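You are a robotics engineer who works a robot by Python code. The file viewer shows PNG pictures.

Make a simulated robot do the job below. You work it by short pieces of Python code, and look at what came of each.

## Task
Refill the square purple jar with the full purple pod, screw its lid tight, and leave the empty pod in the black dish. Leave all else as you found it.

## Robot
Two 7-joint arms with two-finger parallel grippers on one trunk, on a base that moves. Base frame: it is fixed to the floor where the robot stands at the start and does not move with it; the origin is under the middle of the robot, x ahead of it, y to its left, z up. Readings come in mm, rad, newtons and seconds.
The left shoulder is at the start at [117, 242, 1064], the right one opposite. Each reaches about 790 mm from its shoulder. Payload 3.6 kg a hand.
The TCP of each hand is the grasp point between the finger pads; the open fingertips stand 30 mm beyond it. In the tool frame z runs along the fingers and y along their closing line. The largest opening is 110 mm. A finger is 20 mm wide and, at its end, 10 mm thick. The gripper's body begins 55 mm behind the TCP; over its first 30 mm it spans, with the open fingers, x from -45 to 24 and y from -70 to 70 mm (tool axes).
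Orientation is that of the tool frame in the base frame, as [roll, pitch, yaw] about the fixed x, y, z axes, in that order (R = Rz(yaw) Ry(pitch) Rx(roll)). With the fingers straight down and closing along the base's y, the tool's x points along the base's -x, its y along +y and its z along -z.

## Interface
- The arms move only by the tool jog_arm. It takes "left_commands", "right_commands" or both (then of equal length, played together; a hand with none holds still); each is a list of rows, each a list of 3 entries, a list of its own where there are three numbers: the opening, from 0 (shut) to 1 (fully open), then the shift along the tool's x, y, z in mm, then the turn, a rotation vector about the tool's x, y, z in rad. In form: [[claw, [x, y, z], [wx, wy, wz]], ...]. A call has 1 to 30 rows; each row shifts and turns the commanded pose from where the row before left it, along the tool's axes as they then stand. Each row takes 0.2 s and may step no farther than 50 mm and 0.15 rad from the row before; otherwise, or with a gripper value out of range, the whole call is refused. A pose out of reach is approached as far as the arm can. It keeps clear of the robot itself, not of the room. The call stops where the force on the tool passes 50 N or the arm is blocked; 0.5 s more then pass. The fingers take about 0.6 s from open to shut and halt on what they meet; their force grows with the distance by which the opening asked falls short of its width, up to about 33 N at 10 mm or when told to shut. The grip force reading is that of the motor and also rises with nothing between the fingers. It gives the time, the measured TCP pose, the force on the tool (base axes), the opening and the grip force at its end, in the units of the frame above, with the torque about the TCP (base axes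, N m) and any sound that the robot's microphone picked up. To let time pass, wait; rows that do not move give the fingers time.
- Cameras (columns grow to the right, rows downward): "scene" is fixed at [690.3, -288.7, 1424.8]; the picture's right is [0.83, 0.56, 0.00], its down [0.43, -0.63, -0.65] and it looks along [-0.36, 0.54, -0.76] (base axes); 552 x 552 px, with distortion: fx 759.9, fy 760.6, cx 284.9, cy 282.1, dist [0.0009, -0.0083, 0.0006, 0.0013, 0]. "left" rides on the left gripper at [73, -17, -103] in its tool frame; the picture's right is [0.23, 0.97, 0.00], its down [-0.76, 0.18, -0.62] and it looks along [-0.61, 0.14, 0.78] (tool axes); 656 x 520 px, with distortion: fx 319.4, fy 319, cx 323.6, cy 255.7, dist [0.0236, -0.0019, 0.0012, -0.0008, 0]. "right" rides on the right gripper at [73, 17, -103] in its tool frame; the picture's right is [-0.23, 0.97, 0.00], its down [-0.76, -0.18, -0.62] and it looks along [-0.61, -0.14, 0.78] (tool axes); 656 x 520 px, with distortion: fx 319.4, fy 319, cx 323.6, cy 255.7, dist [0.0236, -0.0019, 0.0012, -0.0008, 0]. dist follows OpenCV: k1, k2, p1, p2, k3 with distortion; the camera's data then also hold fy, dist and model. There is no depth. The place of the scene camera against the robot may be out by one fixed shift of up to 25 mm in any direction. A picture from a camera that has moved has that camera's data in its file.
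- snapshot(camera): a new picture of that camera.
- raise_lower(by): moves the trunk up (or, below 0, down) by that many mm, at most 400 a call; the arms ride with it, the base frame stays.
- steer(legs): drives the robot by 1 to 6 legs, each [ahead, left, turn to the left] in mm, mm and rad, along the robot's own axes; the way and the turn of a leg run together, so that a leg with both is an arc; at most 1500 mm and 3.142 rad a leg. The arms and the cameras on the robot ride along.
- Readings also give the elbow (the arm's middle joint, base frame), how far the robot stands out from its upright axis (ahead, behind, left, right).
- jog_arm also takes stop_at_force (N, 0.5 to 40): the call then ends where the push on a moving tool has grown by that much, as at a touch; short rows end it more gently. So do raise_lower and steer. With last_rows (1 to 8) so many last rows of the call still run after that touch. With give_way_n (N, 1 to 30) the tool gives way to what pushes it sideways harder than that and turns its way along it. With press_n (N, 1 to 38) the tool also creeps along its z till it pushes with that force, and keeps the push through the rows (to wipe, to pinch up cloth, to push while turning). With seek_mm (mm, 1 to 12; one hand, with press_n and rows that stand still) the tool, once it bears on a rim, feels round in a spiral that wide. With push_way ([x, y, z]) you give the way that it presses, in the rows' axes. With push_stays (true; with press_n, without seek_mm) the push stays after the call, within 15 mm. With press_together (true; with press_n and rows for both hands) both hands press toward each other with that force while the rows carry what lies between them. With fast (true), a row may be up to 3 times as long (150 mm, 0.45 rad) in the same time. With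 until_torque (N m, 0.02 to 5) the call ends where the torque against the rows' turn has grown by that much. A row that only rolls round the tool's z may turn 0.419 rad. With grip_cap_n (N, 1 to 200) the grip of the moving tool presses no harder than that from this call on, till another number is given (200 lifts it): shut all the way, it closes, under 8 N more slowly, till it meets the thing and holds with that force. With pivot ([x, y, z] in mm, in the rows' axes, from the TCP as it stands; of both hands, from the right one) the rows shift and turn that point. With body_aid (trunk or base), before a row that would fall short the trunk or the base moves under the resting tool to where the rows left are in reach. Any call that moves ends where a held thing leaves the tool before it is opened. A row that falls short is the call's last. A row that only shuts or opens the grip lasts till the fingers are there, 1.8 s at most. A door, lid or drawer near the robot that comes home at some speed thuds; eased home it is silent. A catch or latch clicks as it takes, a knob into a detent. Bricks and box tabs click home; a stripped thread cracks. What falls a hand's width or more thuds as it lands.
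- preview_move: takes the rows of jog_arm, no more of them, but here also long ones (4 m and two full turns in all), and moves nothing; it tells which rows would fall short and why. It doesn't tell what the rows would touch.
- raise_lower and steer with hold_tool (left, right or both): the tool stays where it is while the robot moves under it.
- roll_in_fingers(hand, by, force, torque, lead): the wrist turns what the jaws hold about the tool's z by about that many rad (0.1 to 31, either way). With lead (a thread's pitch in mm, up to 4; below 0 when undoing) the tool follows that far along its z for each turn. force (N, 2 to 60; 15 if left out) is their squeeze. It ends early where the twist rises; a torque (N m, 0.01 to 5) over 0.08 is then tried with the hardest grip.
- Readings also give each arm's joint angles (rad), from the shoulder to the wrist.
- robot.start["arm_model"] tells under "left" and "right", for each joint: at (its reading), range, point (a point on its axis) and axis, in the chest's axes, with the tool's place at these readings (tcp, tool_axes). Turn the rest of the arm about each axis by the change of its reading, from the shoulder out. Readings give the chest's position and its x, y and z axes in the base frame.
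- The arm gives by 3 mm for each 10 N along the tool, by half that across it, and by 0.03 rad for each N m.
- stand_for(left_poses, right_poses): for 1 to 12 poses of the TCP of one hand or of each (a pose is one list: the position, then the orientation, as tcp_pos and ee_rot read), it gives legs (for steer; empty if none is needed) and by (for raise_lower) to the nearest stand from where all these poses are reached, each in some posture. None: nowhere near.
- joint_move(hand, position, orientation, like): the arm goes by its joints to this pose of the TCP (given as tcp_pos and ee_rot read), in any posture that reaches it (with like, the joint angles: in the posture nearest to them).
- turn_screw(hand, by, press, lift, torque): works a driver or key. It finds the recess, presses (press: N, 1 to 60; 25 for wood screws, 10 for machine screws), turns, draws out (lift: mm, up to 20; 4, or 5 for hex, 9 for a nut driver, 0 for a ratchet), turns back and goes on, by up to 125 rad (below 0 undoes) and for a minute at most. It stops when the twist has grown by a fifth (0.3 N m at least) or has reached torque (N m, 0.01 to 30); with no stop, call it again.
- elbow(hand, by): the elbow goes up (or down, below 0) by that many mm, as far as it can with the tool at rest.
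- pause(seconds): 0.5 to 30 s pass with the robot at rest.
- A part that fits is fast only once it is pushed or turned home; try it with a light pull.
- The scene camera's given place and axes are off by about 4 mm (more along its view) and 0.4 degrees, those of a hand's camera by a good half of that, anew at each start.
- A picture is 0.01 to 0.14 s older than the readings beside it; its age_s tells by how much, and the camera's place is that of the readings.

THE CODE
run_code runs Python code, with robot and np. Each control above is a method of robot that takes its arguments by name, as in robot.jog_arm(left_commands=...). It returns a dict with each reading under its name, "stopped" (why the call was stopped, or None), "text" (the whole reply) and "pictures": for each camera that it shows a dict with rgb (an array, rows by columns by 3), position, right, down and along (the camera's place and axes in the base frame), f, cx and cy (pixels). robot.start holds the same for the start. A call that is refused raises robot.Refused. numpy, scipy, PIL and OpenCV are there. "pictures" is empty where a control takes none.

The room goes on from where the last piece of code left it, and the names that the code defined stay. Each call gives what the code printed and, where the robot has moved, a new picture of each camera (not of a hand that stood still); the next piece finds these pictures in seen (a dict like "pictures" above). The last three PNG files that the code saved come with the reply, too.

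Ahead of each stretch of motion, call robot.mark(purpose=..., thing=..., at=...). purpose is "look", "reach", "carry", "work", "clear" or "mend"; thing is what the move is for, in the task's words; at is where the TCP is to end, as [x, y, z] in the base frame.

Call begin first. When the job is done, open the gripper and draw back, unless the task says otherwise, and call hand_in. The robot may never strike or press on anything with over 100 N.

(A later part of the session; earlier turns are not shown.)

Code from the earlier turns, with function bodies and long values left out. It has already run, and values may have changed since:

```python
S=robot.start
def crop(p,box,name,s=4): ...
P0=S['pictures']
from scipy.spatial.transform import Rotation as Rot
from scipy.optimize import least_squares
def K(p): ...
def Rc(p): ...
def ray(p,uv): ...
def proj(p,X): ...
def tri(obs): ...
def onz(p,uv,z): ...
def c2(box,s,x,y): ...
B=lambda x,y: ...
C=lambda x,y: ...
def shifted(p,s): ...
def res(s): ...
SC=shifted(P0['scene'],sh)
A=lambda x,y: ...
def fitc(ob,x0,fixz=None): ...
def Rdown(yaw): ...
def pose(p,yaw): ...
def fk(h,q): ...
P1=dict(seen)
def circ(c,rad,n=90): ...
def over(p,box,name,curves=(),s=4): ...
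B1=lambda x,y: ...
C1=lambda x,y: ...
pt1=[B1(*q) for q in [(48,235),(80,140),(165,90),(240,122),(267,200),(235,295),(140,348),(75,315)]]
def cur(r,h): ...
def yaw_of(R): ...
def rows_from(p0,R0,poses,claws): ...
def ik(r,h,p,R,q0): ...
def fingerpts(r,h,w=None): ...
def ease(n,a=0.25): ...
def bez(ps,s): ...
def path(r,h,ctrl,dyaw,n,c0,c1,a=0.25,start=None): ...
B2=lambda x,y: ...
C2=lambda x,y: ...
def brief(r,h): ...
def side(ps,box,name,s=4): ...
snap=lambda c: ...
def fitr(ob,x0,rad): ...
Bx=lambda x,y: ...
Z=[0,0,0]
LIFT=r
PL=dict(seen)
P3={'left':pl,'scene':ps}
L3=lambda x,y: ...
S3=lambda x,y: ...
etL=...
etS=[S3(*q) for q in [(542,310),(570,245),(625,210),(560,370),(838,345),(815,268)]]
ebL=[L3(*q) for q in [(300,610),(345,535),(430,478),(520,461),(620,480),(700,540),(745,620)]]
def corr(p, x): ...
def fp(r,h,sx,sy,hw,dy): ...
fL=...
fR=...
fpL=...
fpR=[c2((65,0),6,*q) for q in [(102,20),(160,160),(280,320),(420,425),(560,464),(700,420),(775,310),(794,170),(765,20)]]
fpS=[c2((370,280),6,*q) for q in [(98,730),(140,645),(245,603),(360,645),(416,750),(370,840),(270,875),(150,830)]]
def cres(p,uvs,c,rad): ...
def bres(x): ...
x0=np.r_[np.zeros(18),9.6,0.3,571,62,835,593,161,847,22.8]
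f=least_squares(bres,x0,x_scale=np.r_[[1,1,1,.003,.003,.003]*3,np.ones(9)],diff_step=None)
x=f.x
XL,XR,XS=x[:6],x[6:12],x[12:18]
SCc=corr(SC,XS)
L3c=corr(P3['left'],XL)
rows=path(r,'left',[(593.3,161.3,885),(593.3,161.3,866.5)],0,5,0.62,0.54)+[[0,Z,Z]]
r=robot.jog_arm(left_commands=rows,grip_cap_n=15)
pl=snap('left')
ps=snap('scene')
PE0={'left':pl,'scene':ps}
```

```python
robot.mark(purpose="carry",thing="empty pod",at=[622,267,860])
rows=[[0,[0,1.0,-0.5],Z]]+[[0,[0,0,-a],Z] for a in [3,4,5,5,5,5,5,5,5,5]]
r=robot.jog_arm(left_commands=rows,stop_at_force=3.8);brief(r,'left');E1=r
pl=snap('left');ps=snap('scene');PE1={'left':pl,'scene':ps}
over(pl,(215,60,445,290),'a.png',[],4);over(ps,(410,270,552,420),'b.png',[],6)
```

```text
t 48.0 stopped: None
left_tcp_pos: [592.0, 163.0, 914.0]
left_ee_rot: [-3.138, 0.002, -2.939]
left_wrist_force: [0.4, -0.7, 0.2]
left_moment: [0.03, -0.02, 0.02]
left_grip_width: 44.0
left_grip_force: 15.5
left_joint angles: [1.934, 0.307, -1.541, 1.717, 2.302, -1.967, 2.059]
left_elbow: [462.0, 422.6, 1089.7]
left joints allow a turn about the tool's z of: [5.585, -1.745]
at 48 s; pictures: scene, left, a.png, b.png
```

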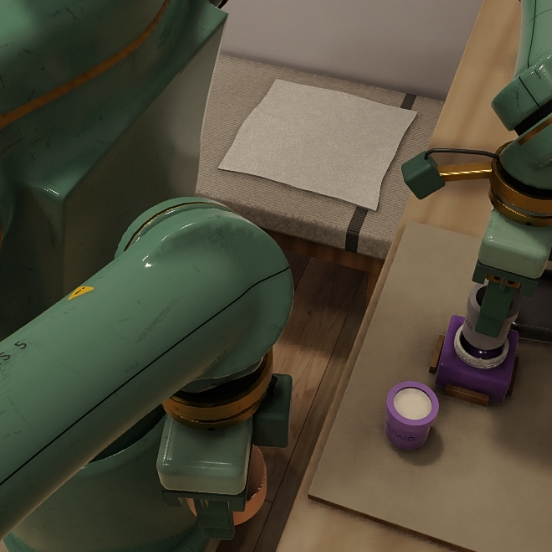

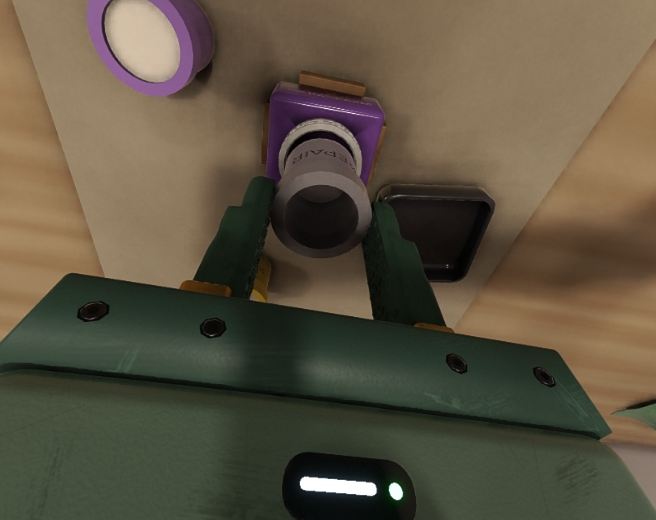

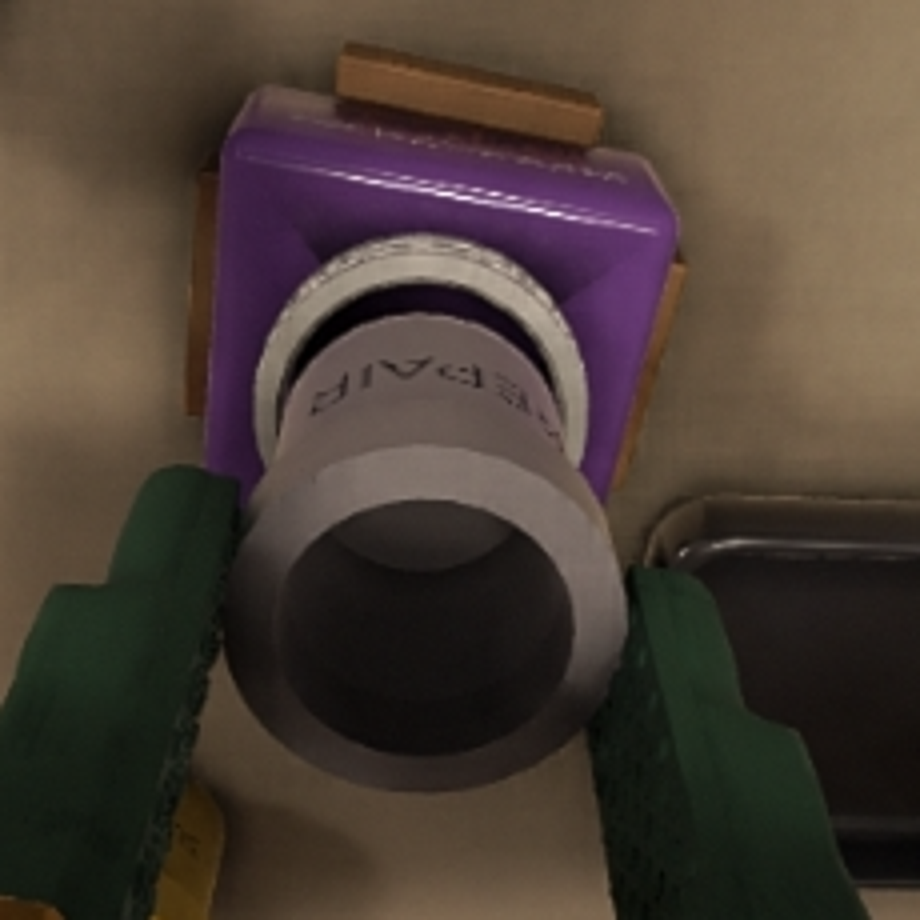

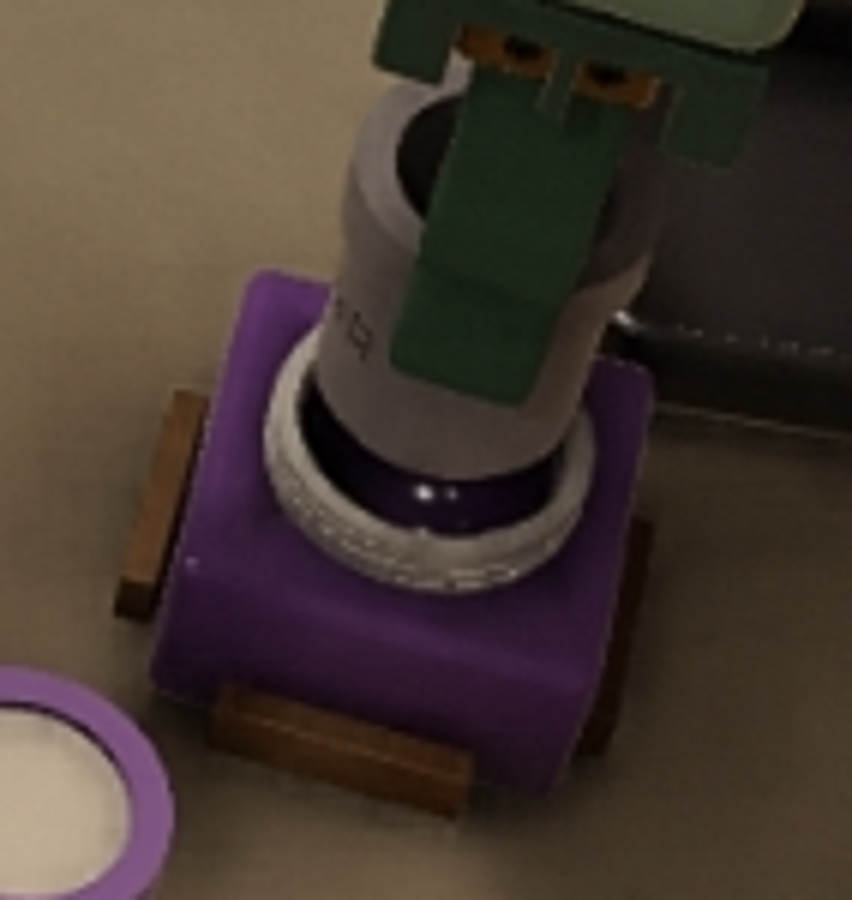

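```python
robot.mark(purpose="carry",thing="empty pod",at=[623,267,859])
rows=path(r,'left',[(594,170,932),(623,267,940),(623,267,905),(623,267,870)],0,9,0,0)
r=robot.jog_arm(left_commands=rows);brief(r,'left')
if r['stopped'] is None and abs(r['left_wrist_force'][2])<2.5:
    r=robot.jog_arm(left_commands=[[0,[0,0,a],Z] for a in [3,2.5,2,1.5,1.5,1.5,1.5,1.5,1.5,1.5]],stop_at_force=2);brief(r,'left')
E2=r
pl=snap('left');over(pl,(180,50,480,320),'a.png',[],3)
```

```text
max step 27.5 0.001
t 50.2 stopped: None
left_tcp_pos: [624.0, 266.9, 869.8]
left_ee_rot: [3.139, -0.003, -2.94]
left_wrist_force: [-0.4, -0.2, -0.3]
left_moment: [0.01, -0.01, -0.02]
left_grip_width: 44.0
left_grip_force: 15.6
left_joint angles: [1.787, 0.522, -1.497, 1.665, 2.176, -1.986, 1.796]
left_elbow: [430.0, 479.7, 1050.0]
left joints allow a turn about the tool's z of: [5.236, -1.92]
t 51.5 stopped: stopped in row 4 (left hand): the force on the tool changed by as much as was asked; the commanded pose now lies on the row's line, as far along as the tool got
left_tcp_pos: [624.3, 264.0, 862.7]
left_ee_rot: [3.139, -0.003, -2.94]
left_wrist_force: [0.4, 0.2, -0.1]
left_moment: [-0.03, 0.01, 0.03]
left_grip_width: 44.0
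left_grip_force: 15.7
left_joint angles: [1.773, 0.52, -1.499, 1.665, 2.157, -1.974, 1.791]
left_elbow: [430.7, 479.1, 1046.6]
left joints allow a turn about the tool's z of: [5.236, -1.92]
stopped in row 4 (left hand): the force on the tool changed by as much as was asked; the commanded pose now lies on the row's line, as far along as the tool got
at 52 s; pictures: scene, left, a.png
```

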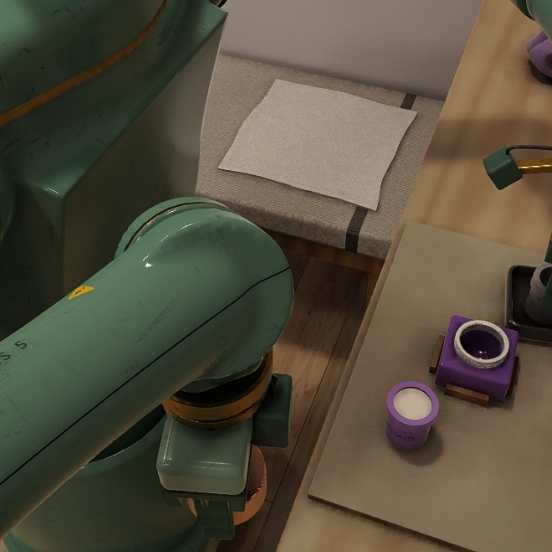

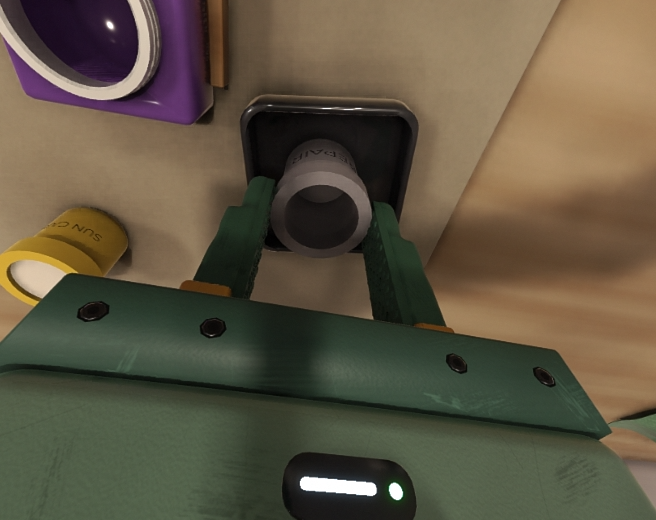

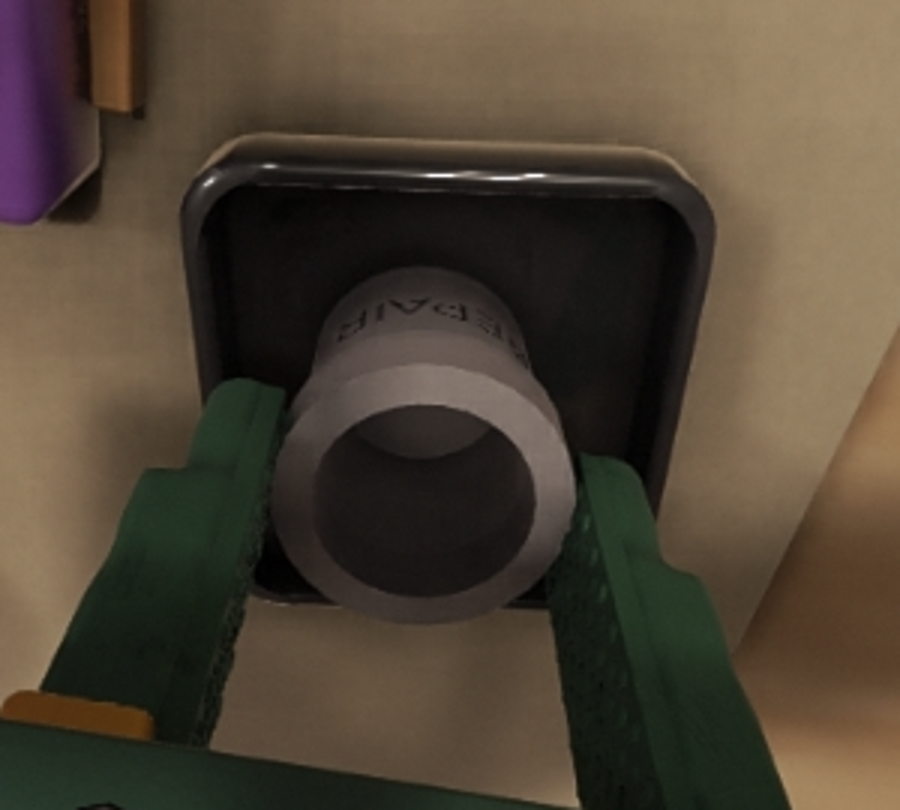

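```python
PD=dict(seen)
robot.mark(purpose="clear",thing="empty pod",at=[624,264,890])
r=robot.jog_arm(left_commands=[[0.58,Z,Z]]);brief(r,'left')
if r['left_grip_width']>58:
    robot.mark(purpose="reach",thing="full purple pod",at=[572.5,62,860])
    p,R=cur(r,'left')
    rows=path(r,'left',[p+[0,0,50],p+[0,0,80],(580,90,935),(572.5,62,925),(572.5,62,885)],0,12,0.58,0.6)
    r=robot.jog_arm(left_commands=rows);brief(r,'left')
    pl=snap('left');ps=snap('scene');P4={'left':pl,'scene':ps};R4=r
    over(pl,(235,90,425,280),'a.png',[],6)
    over(PE1['left'],(235,90,425,280),'b.png',[],6)
```

```text
t 52.3 stopped: None
left_tcp_pos: [623.0, 265.4, 862.0]
left_ee_rot: [3.139, -0.003, -2.94]
left_wrist_force: [0.3, 0.6, 0.2]
left_mean force: [-0.01, 0.07, 0.43]
left_moment: [-0.01, -0.02, 0.01]
left_grip_width: 63.8
left_grip_force: 0.1
left_joint angles: [1.773, 0.522, -1.499, 1.669, 2.155, -1.972, 1.791]
left_elbow: [429.8, 478.8, 1043.5]
left joints allow a turn about the tool's z of: [5.236, -1.92]
max step 41.3 0.0
t 55.1 stopped: None
left_tcp_pos: [573.1, 62.5, 884.5]
left_ee_rot: [3.141, -0.001, -2.938]
left_wrist_force: [-0.6, 0.2, 0.8]
left_moment: [-0.02, -0.03, 0.01]
left_grip_width: 63.8
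left_grip_force: 0.1
left_joint angles: [1.918, 0.03, -1.602, 1.607, 2.232, -1.869, 2.173]
left_elbow: [488.5, 337.2, 1082.4]
left joints allow a turn about the tool's z of: [5.76, -1.571]
at 55 s; pictures: scene, left, a.png, b.png
```

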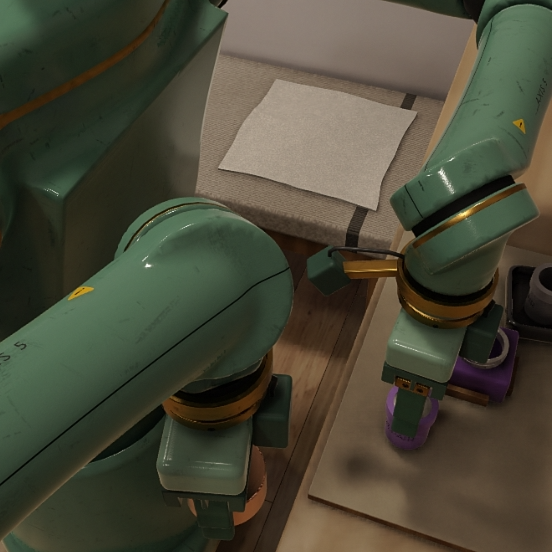

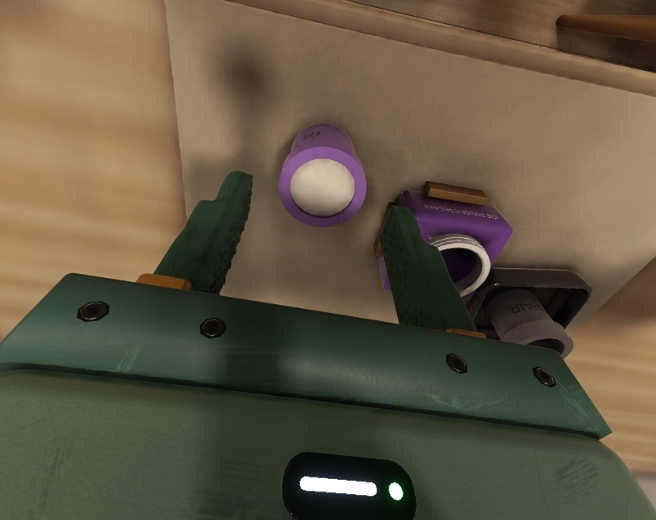

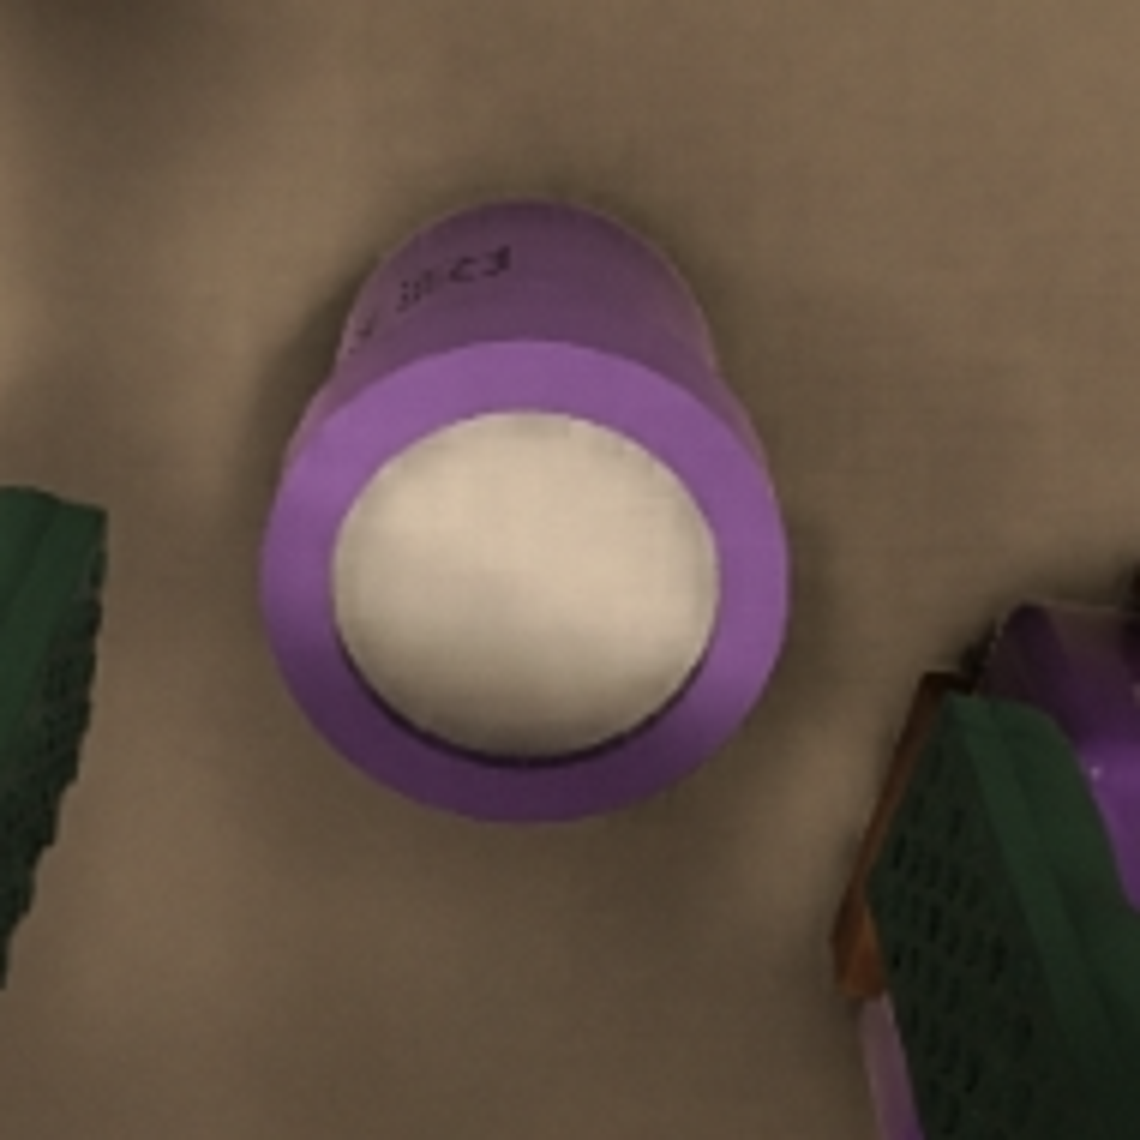

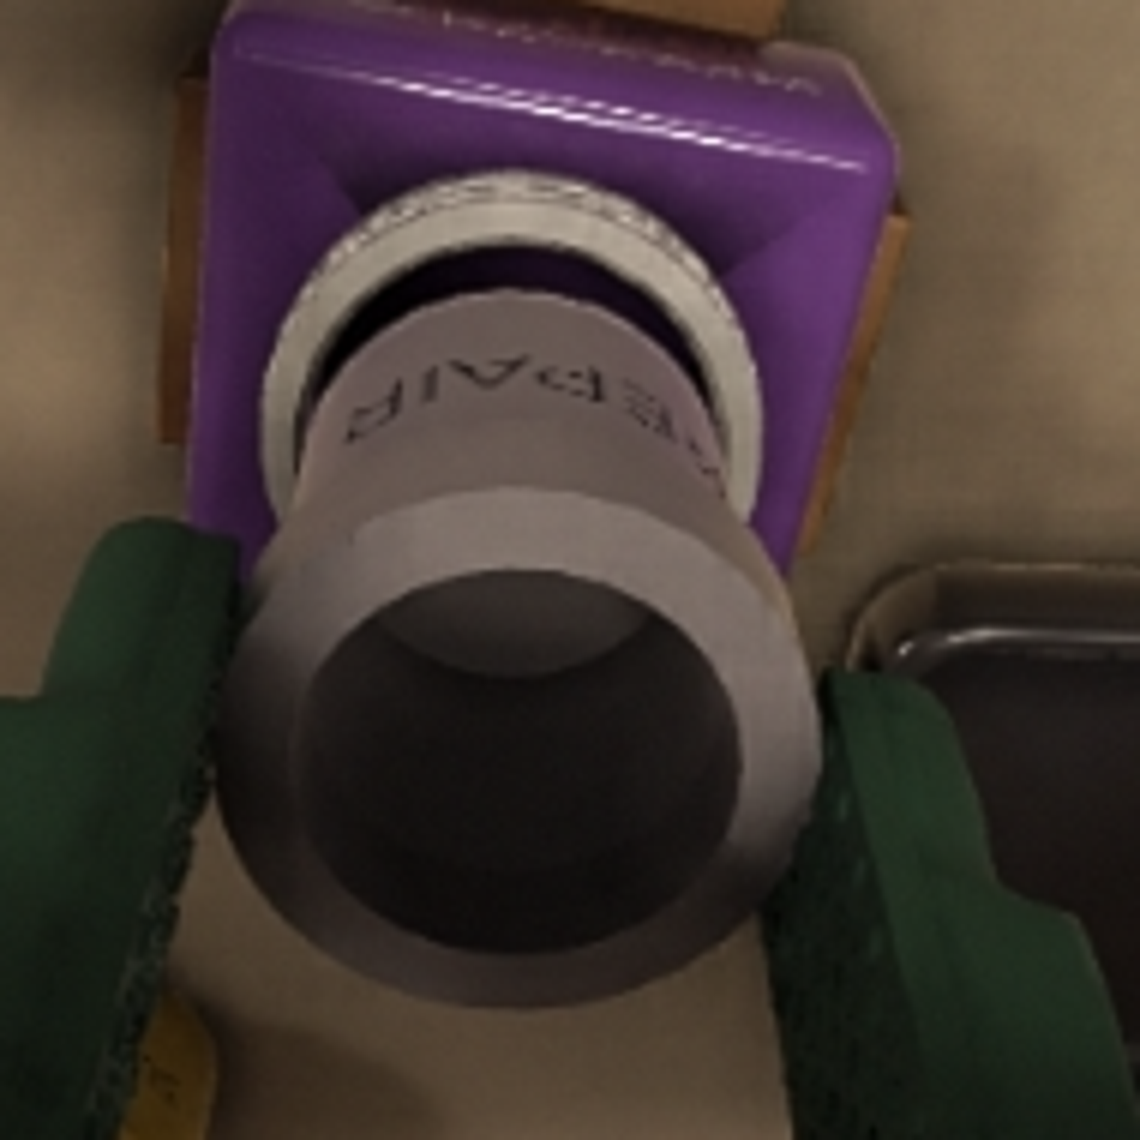

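```python
def intool(r,h,X):
    p,R=cur(r,h);return R.inv().apply(np.array(X)-p).round(1)
L4=lambda x,y:(corr(P4['left'],XL),c2((235,90),6,x,y))
LE=lambda x,y:(corr(PE1['left'],XL),c2((235,90),6,x,y))
fo=[L4(*q) for q in [(261,575),(300,455),(400,367),(525,339),(660,373),(750,460),(789,580),(745,710),(650,792),(525,823),(400,793),(300,705)]]
fi=[L4(*q) for q in [(331,585),(385,462),(525,409),(665,463),(719,588),(660,715),(525,769),(390,718)]]
eo=[LE(*q) for q in [(217,735),(270,600),(380,517),(520,486),(670,520),(770,605),(823,740),(760,905),(650,983),(520,1010),(380,980),(262,885)]]
ei=[LE(*q) for q in [(297,755),(360,625),(520,568),(680,625),(741,760),(675,897),(520,954),(365,898)]]
for ob,rad,rr_ in [(fo,22.3,R4),(fi,16.4,R4),(eo,22.3,E1),(ei,16.4,E1)]:
    c,e=fitr(ob,np.array(rr_['left_tcp_pos'])-[0,0,30],rad);print(c,e,intool(rr_,'left',c))
print('full bottom',fitc([L4(*q) for q in [(345,345),(385,265),(450,215),(530,200),(610,218),(680,278),(712,350)]],[572,62,790,19],789))
print('empty bottom',fitc([LE(*q) for q in [(305,440),(345,372),(420,308),(520,287),(620,312),(690,375),(725,445)]],[592,162,846,19],846))
print('neck inner',fitc([LE(*q) for q in [(295,440),(325,340),(410,268),(510,244),(610,268),(690,335),(722,430)]],[592,162,836,21],835.5))
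```

```text
[571.2  62.  838.7] 0.18 [ 1.9 -0.1 45.8]
[570.4  61.7 840.2] 0.22 [ 2.8 -0.3 44.3]
[592.4 161.5 894.5] 0.2 [-0.1 -1.5 19.5]
[592.1 161.3 895.1] 0.22 [ 0.3 -1.6 18.9]
full bottom (array([572.2,  62.8, 790. ,  19.7]), np.float64(0.09))
empty bottom (array([593.4, 161.1, 845.7,  20.1]), np.float64(0.31))
neck inner (array([594.1, 160.6, 836. ,  21. ]), np.float64(0.21))
at 55 s; pictures: none, as the robot has not moved
```

```python
p,R=cur(r,'left');T=p+R.apply([2.0,1.0,24.3])
robot.mark(purpose="reach",thing="full purple pod",at=T.round(1).tolist())
rows=path(r,'left',[T+[0,0,12],T],0,4,0.58,0.49)+[[0,Z,Z]]
r=robot.jog_arm(left_commands=rows,grip_cap_n=18);brief(r,'left');F0=r
pl=snap('left');PF0=pl;over(pl,(235,90,425,280),'a.png',[],6)
```

```text
max step 8.2 0.0
t 57.6 stopped: None
left_tcp_pos: [572.1, 63.5, 861.0]
left_ee_rot: [-3.139, -0.001, -2.939]
left_wrist_force: [-1.2, 0.1, -0.5]
left_moment: [0.0, 0.02, 0.01]
left_grip_width: 43.6
left_grip_force: 15.9
left_joint angles: [1.854, 0.038, -1.606, 1.62, 2.164, -1.859, 2.173]
left_elbow: [488.1, 344.2, 1060.1]
left joints allow a turn about the tool's z of: [5.585, -1.571]
at 58 s; pictures: scene, left, a.png
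```

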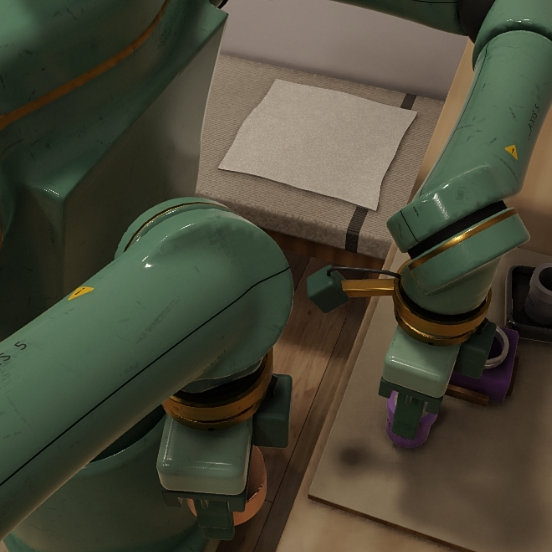

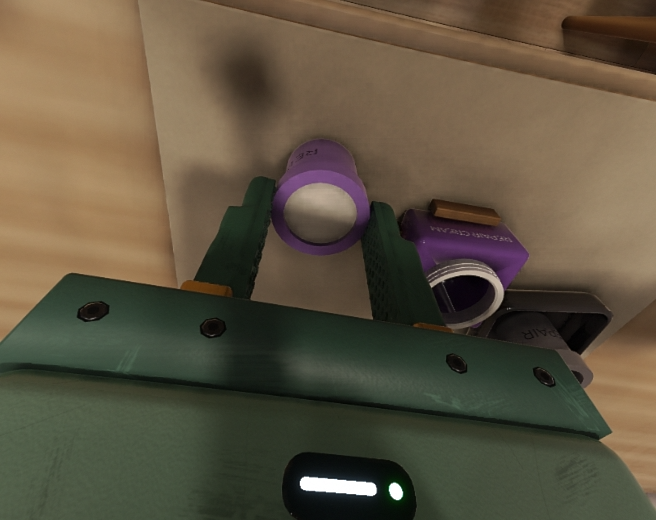

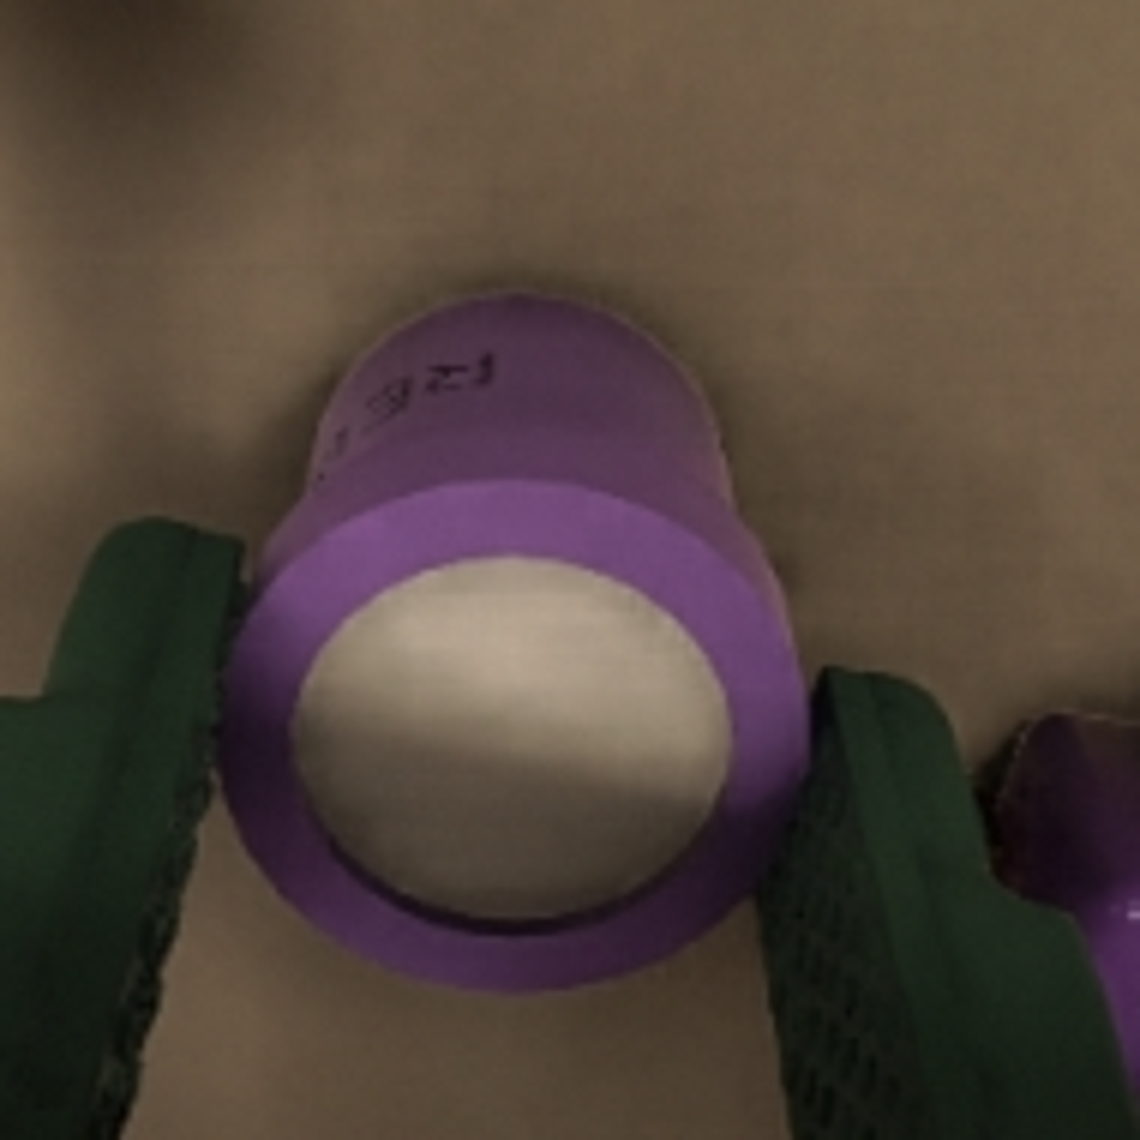

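```python
robot.mark(purpose="carry",thing="full purple pod",at=[593.3,162.2,868])
p,R=cur(r,'left')
rows=path(r,'left',[p+[0,0,55],(575,75,945),(593.3,162.2,942),(593.3,162.2,912)],0,11,0,0)+[[0,Z,Z]]
r=robot.jog_arm(left_commands=rows);brief(r,'left');F1=r
pl=snap('left');ps=snap('scene');PF1={'left':pl,'scene':ps}
over(pl,(262,100,382,200),'a.png',[],10);over(ps,(430,280,540,400),'b.png',[],8)
```

```text
max step 20.4 0.0
t 60.4 stopped: None
left_tcp_pos: [592.9, 162.3, 911.9]
left_ee_rot: [3.133, 0.004, -2.939]
left_wrist_force: [0.8, 0.0, 0.1]
left_moment: [0.0, 0.01, 0.02]
left_grip_width: 43.6
left_grip_force: 16.4
left_joint angles: [1.943, 0.3, -1.557, 1.714, 2.302, -1.96, 2.056]
left_elbow: [464.4, 421.0, 1093.1]
left joints allow a turn about the tool's z of: [5.585, -1.745]
at 60 s; pictures: scene, left, a.png, b.png
```

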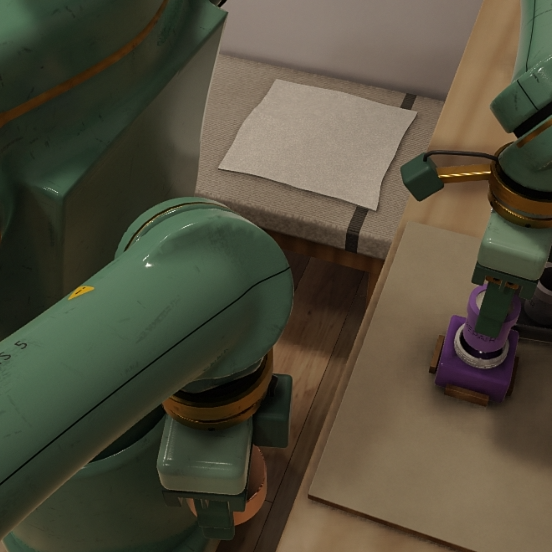

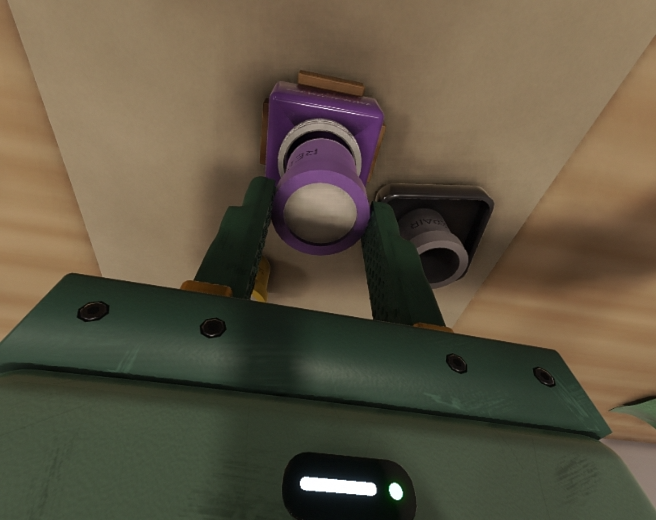

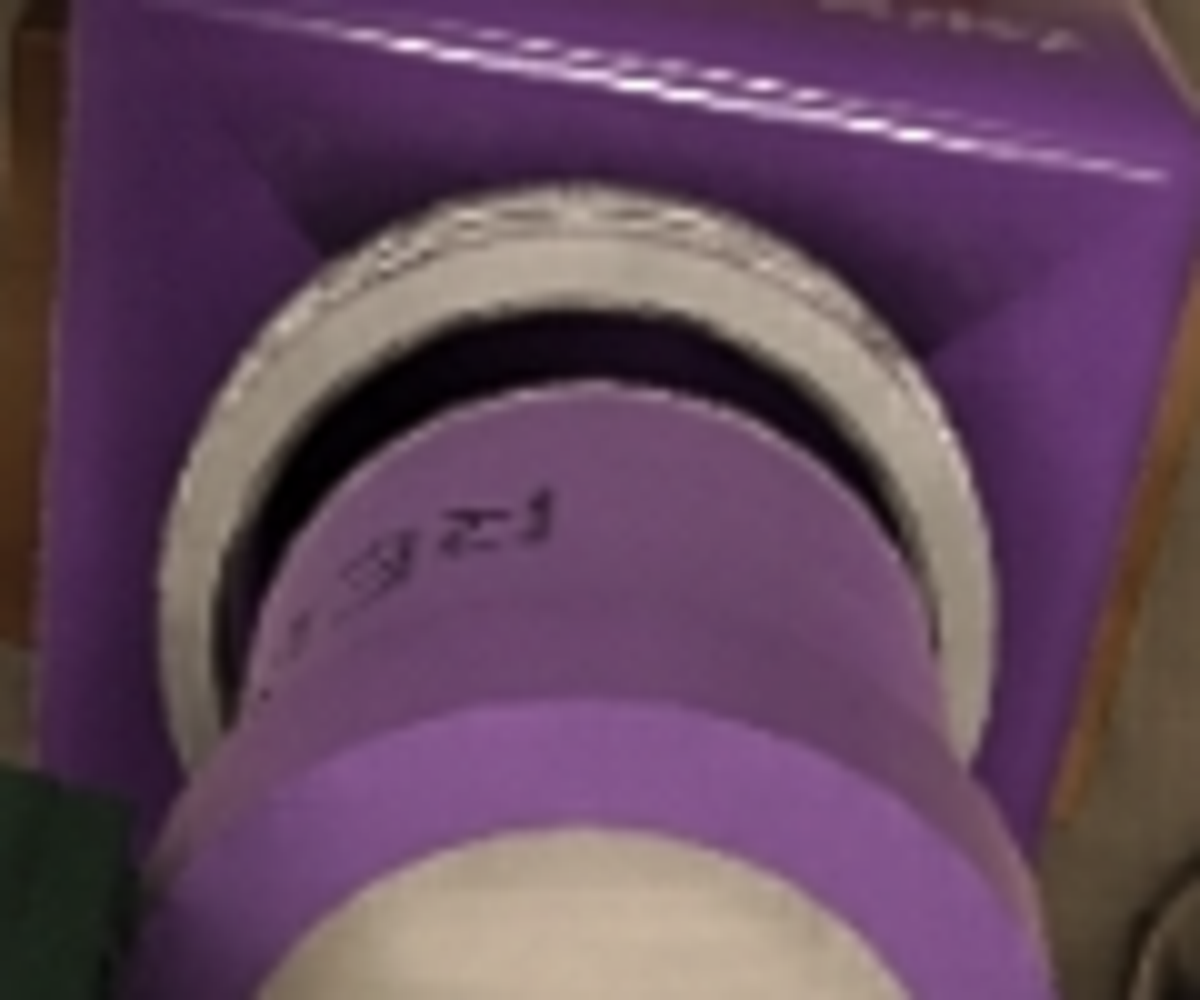

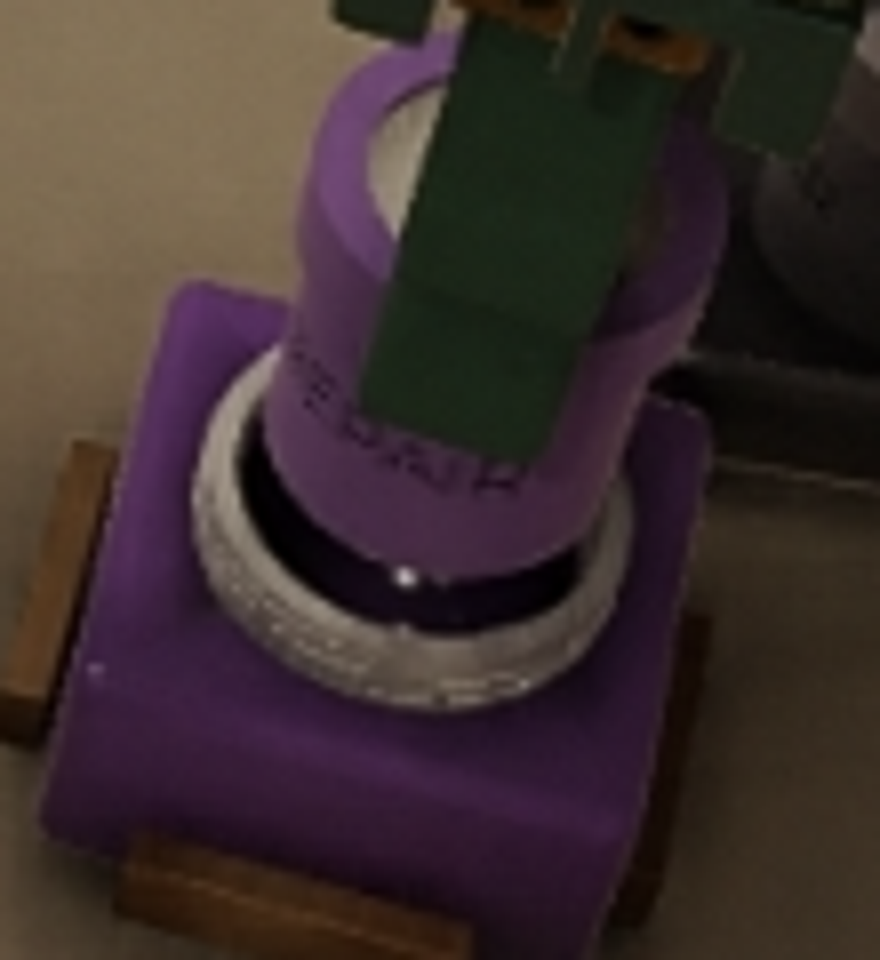

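```python
L5=lambda x,y:(corr(PF1['left'],XL),c2((262,100),10,x,y))
S5=lambda x,y:(SCc,c2((430,280),8,x,y))
nL=[L5(*q) for q in [(213,640),(235,520),(310,415),(430,337),(575,308),(720,330),(840,415),(915,530),(942,630)]]
bL=[L5(*q) for q in [(255,620),(300,520),(380,440),(480,395),(600,378),(720,402),(820,460),(890,540),(930,630)]]
nS=[S5(*q) for q in [(238,470),(260,545),(330,608),(440,636),(530,618),(580,570),(255,410)]]
bS=[S5(*q) for q in [(265,440),(290,505),(350,560),(450,585),(530,570),(580,540)]]
print('neck',fitc(nL,[592,162,836,21],835.5),fitc(nS,[592,162,836,21],835.5))
for z in (840,842):print('pod',z,fitc(bL,[592,162,841,20],z),fitc(bS,[592,162,841,20],z))
```

```text
neck (array([593.3, 160.4, 839.1,  21.5]), np.float64(0.24)) (array([594.9, 157.1, 836. ,  20.5]), np.float64(0.2))
pod 840 (array([594. , 161.5, 833.4,  20.2]), np.float64(0.13)) (array([ 594.7,  160.3, -198.3,   19.3]), np.float64(0.37))
pod 842 (array([593.2, 161.2, 841. ,  20. ]), np.float64(0.12)) (array([594.9, 158.8, 841. ,  19.3]), np.float64(0.36))
at 60 s; pictures: none, as the robot has not moved
```

```python
p,R=cur(r,'left');R=Rdown(yaw_of(R))
rows=[[0,R.inv().apply([-0.1,-1.1,-1.5]).tolist(),Z]]+[[0,[0,0,a],Z] for a in [2,2,2,2,3,4,5,5,5,5,3,2,1.5,1,1,1,1]]
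r=robot.jog_arm(left_commands=rows,stop_at_force=5);brief(r,'left');F2=r
pl=snap('left');ps=snap('scene');PF2={'left':pl,'scene':ps}
side([PE0['left'],pl],(235,70,425,290),'a.png',4);side([PE0['scene'],ps],(420,300,540,420),'b.png',6)
```

```text
t 64.6 stopped: stopped in row 18 (left hand): the force on the tool changed by as much as was asked; the commanded pose now lies on the row's line, as far along as the tool got
left_tcp_pos: [592.7, 161.2, 869.9]
left_ee_rot: [3.133, 0.004, -2.939]
left_wrist_force: [-0.6, 0.6, -0.6]
left_moment: [-0.02, -0.02, 0.01]
left_grip_width: 43.6
left_grip_force: 15.9
left_joint angles: [1.834, 0.298, -1.566, 1.717, 2.176, -1.923, 2.042]
left_elbow: [465.7, 419.7, 1057.7]
left joints allow a turn about the tool's z of: [5.585, -1.745]
stopped in row 18 (left hand): the force on the tool changed by as much as was asked; the commanded pose now lies on the row's line, as far along as the tool got
at 65 s; pictures: scene, left, a.png, b.png
```

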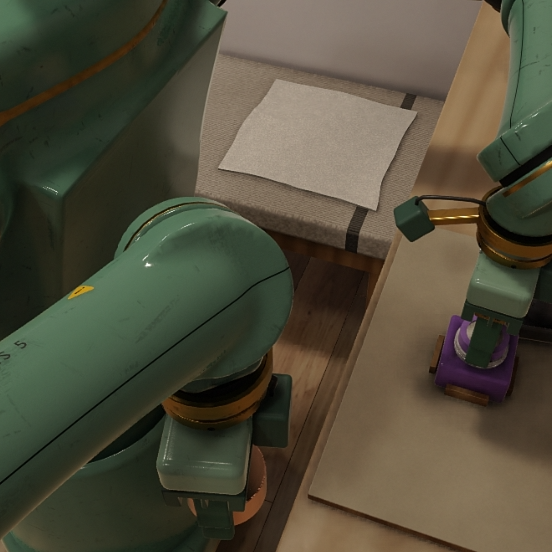

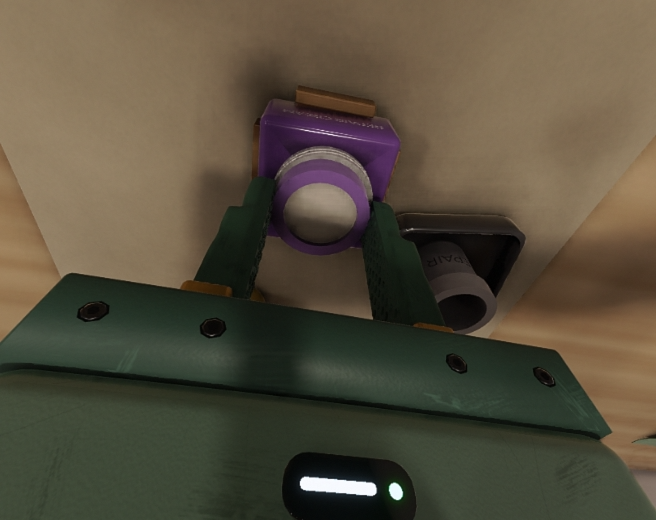

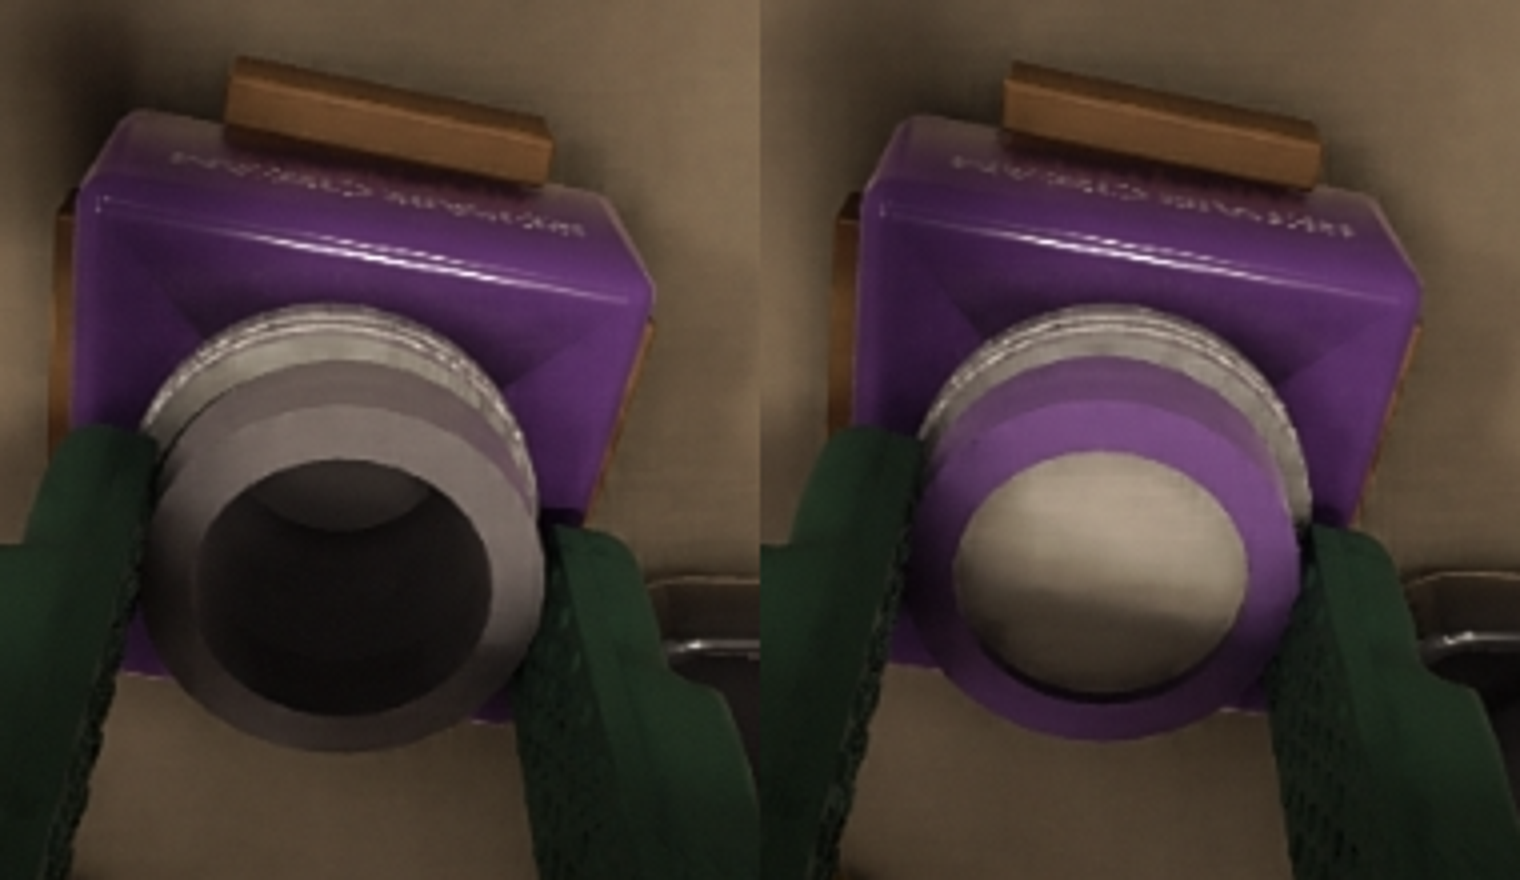

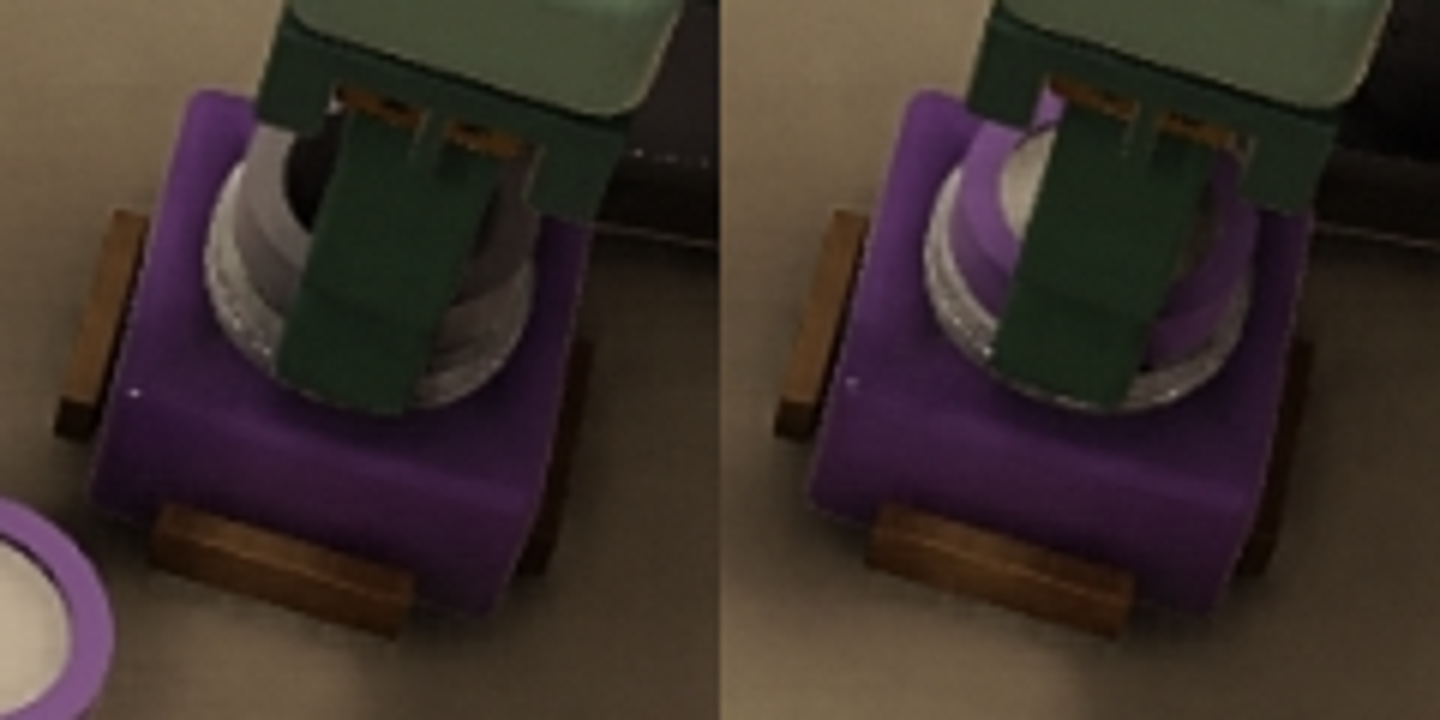

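```python
robot.mark(purpose="clear",thing="full purple pod",at=[482,328,975])
r=robot.jog_arm(left_commands=[[0.58,Z,Z]]);brief(r,'left')
assert r['left_grip_width']>58
robot.mark(purpose="carry",thing="lid of the square purple jar",at=[592.2,162.2,865])
p,R=cur(r,'left')
ll=path(r,'left',[p+[0,0,75],(575,200,975),(482,328,975)],0,11,0.58,1.0)+[[1,Z,Z]]*5
pR,RR=cur(r,'right');dy=yaw_of(cur(LIFT,'right')[1])-yaw_of(RR)
rr=[[0,Z,Z]]*3+path(r,'right',[(560,20,945),(592.2,162.2,940),(592.2,162.2,889)],dy,13,0,0)
t=robot.preview_move(left_commands=ll,right_commands=rr)['text'];print(t)
if 'every row' in t:
    r=robot.jog_arm(left_commands=ll,right_commands=rr);print(r['text'])
    pr=snap('right');ps=snap('scene');pl=snap('left');P6={'right':pr,'scene':ps,'left':pl};R6=r
    side([PL['right'],pr],(235,60,425,290),'a.png',4);side([PL['scene'],ps],(420,290,540,420),'b.png',6);over(pl,(0,40,280,280),'c.png',[],3)
```

```text
t 65.2 stopped: None
left_tcp_pos: [591.3, 161.6, 868.8]
left_ee_rot: [3.133, 0.004, -2.939]
left_wrist_force: [0.5, -0.5, 0.2]
left_mean force: [-0.13, -0.01, -0.38]
left_moment: [-0.01, -0.01, 0.0]
left_grip_width: 63.8
left_grip_force: 0.1
left_joint angles: [1.833, 0.3, -1.566, 1.721, 2.175, -1.923, 2.044]
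left_elbow: [462.2, 420.3, 1057.0]
left joints allow a turn about the tool's z of: [5.585, -1.745]
max step 41.4 0.001
max step 42.9 0.026
every row is in reach
time: 68.7
left_tcp_pos: [482.4, 327.5, 974.5]
left_ee_rot: [-3.14, 0.001, -2.939]
left_wrist_force: [-0.6, -0.2, -1.1]
left_moment: [-0.02, -0.01, -0.03]
left_grip_width: 108.7
left_grip_force: 0.1
left_joint angles: [2.122, 0.944, -1.518, 2.208, 2.576, -2.089, 1.997]
left_elbow: [323.5, 565.5, 1123.5]
right_tcp_pos: [592.1, 164.1, 888.0]
right_ee_rot: [3.138, -0.002, -2.381]
right_wrist_force: [0.0, 0.1, -0.1]
right_moment: [0.01, -0.01, 0.0]
right_grip_width: 56.8
right_grip_force: 32.6
right_joint angles: [2.162, 0.082, -1.904, 1.564, -1.682, 1.524, -2.768]
right_elbow: [568.7, -114.6, 1152.7]
left joints allow a turn about the tool's z of: [5.411, -1.571]
right joints allow a turn about the tool's z of: [6.283, -0.175]
trunk travel left (down, up): [-182.0, 581.0]
robot x, y, heading: [110.0, 37.2, 0.202]
stands out: [558.0, 297.0, 541.0, 307.0]
chest position: [207.3, 53.8, 1068.9]
chest axes: [[0.9424, 0.1924, -0.2735], [-0.2001, 0.9798, -0.0001], [0.2679, 0.0548, 0.9619]]
at 69 s; pictures: scene, right, left, a.png, b.png, c.png
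```

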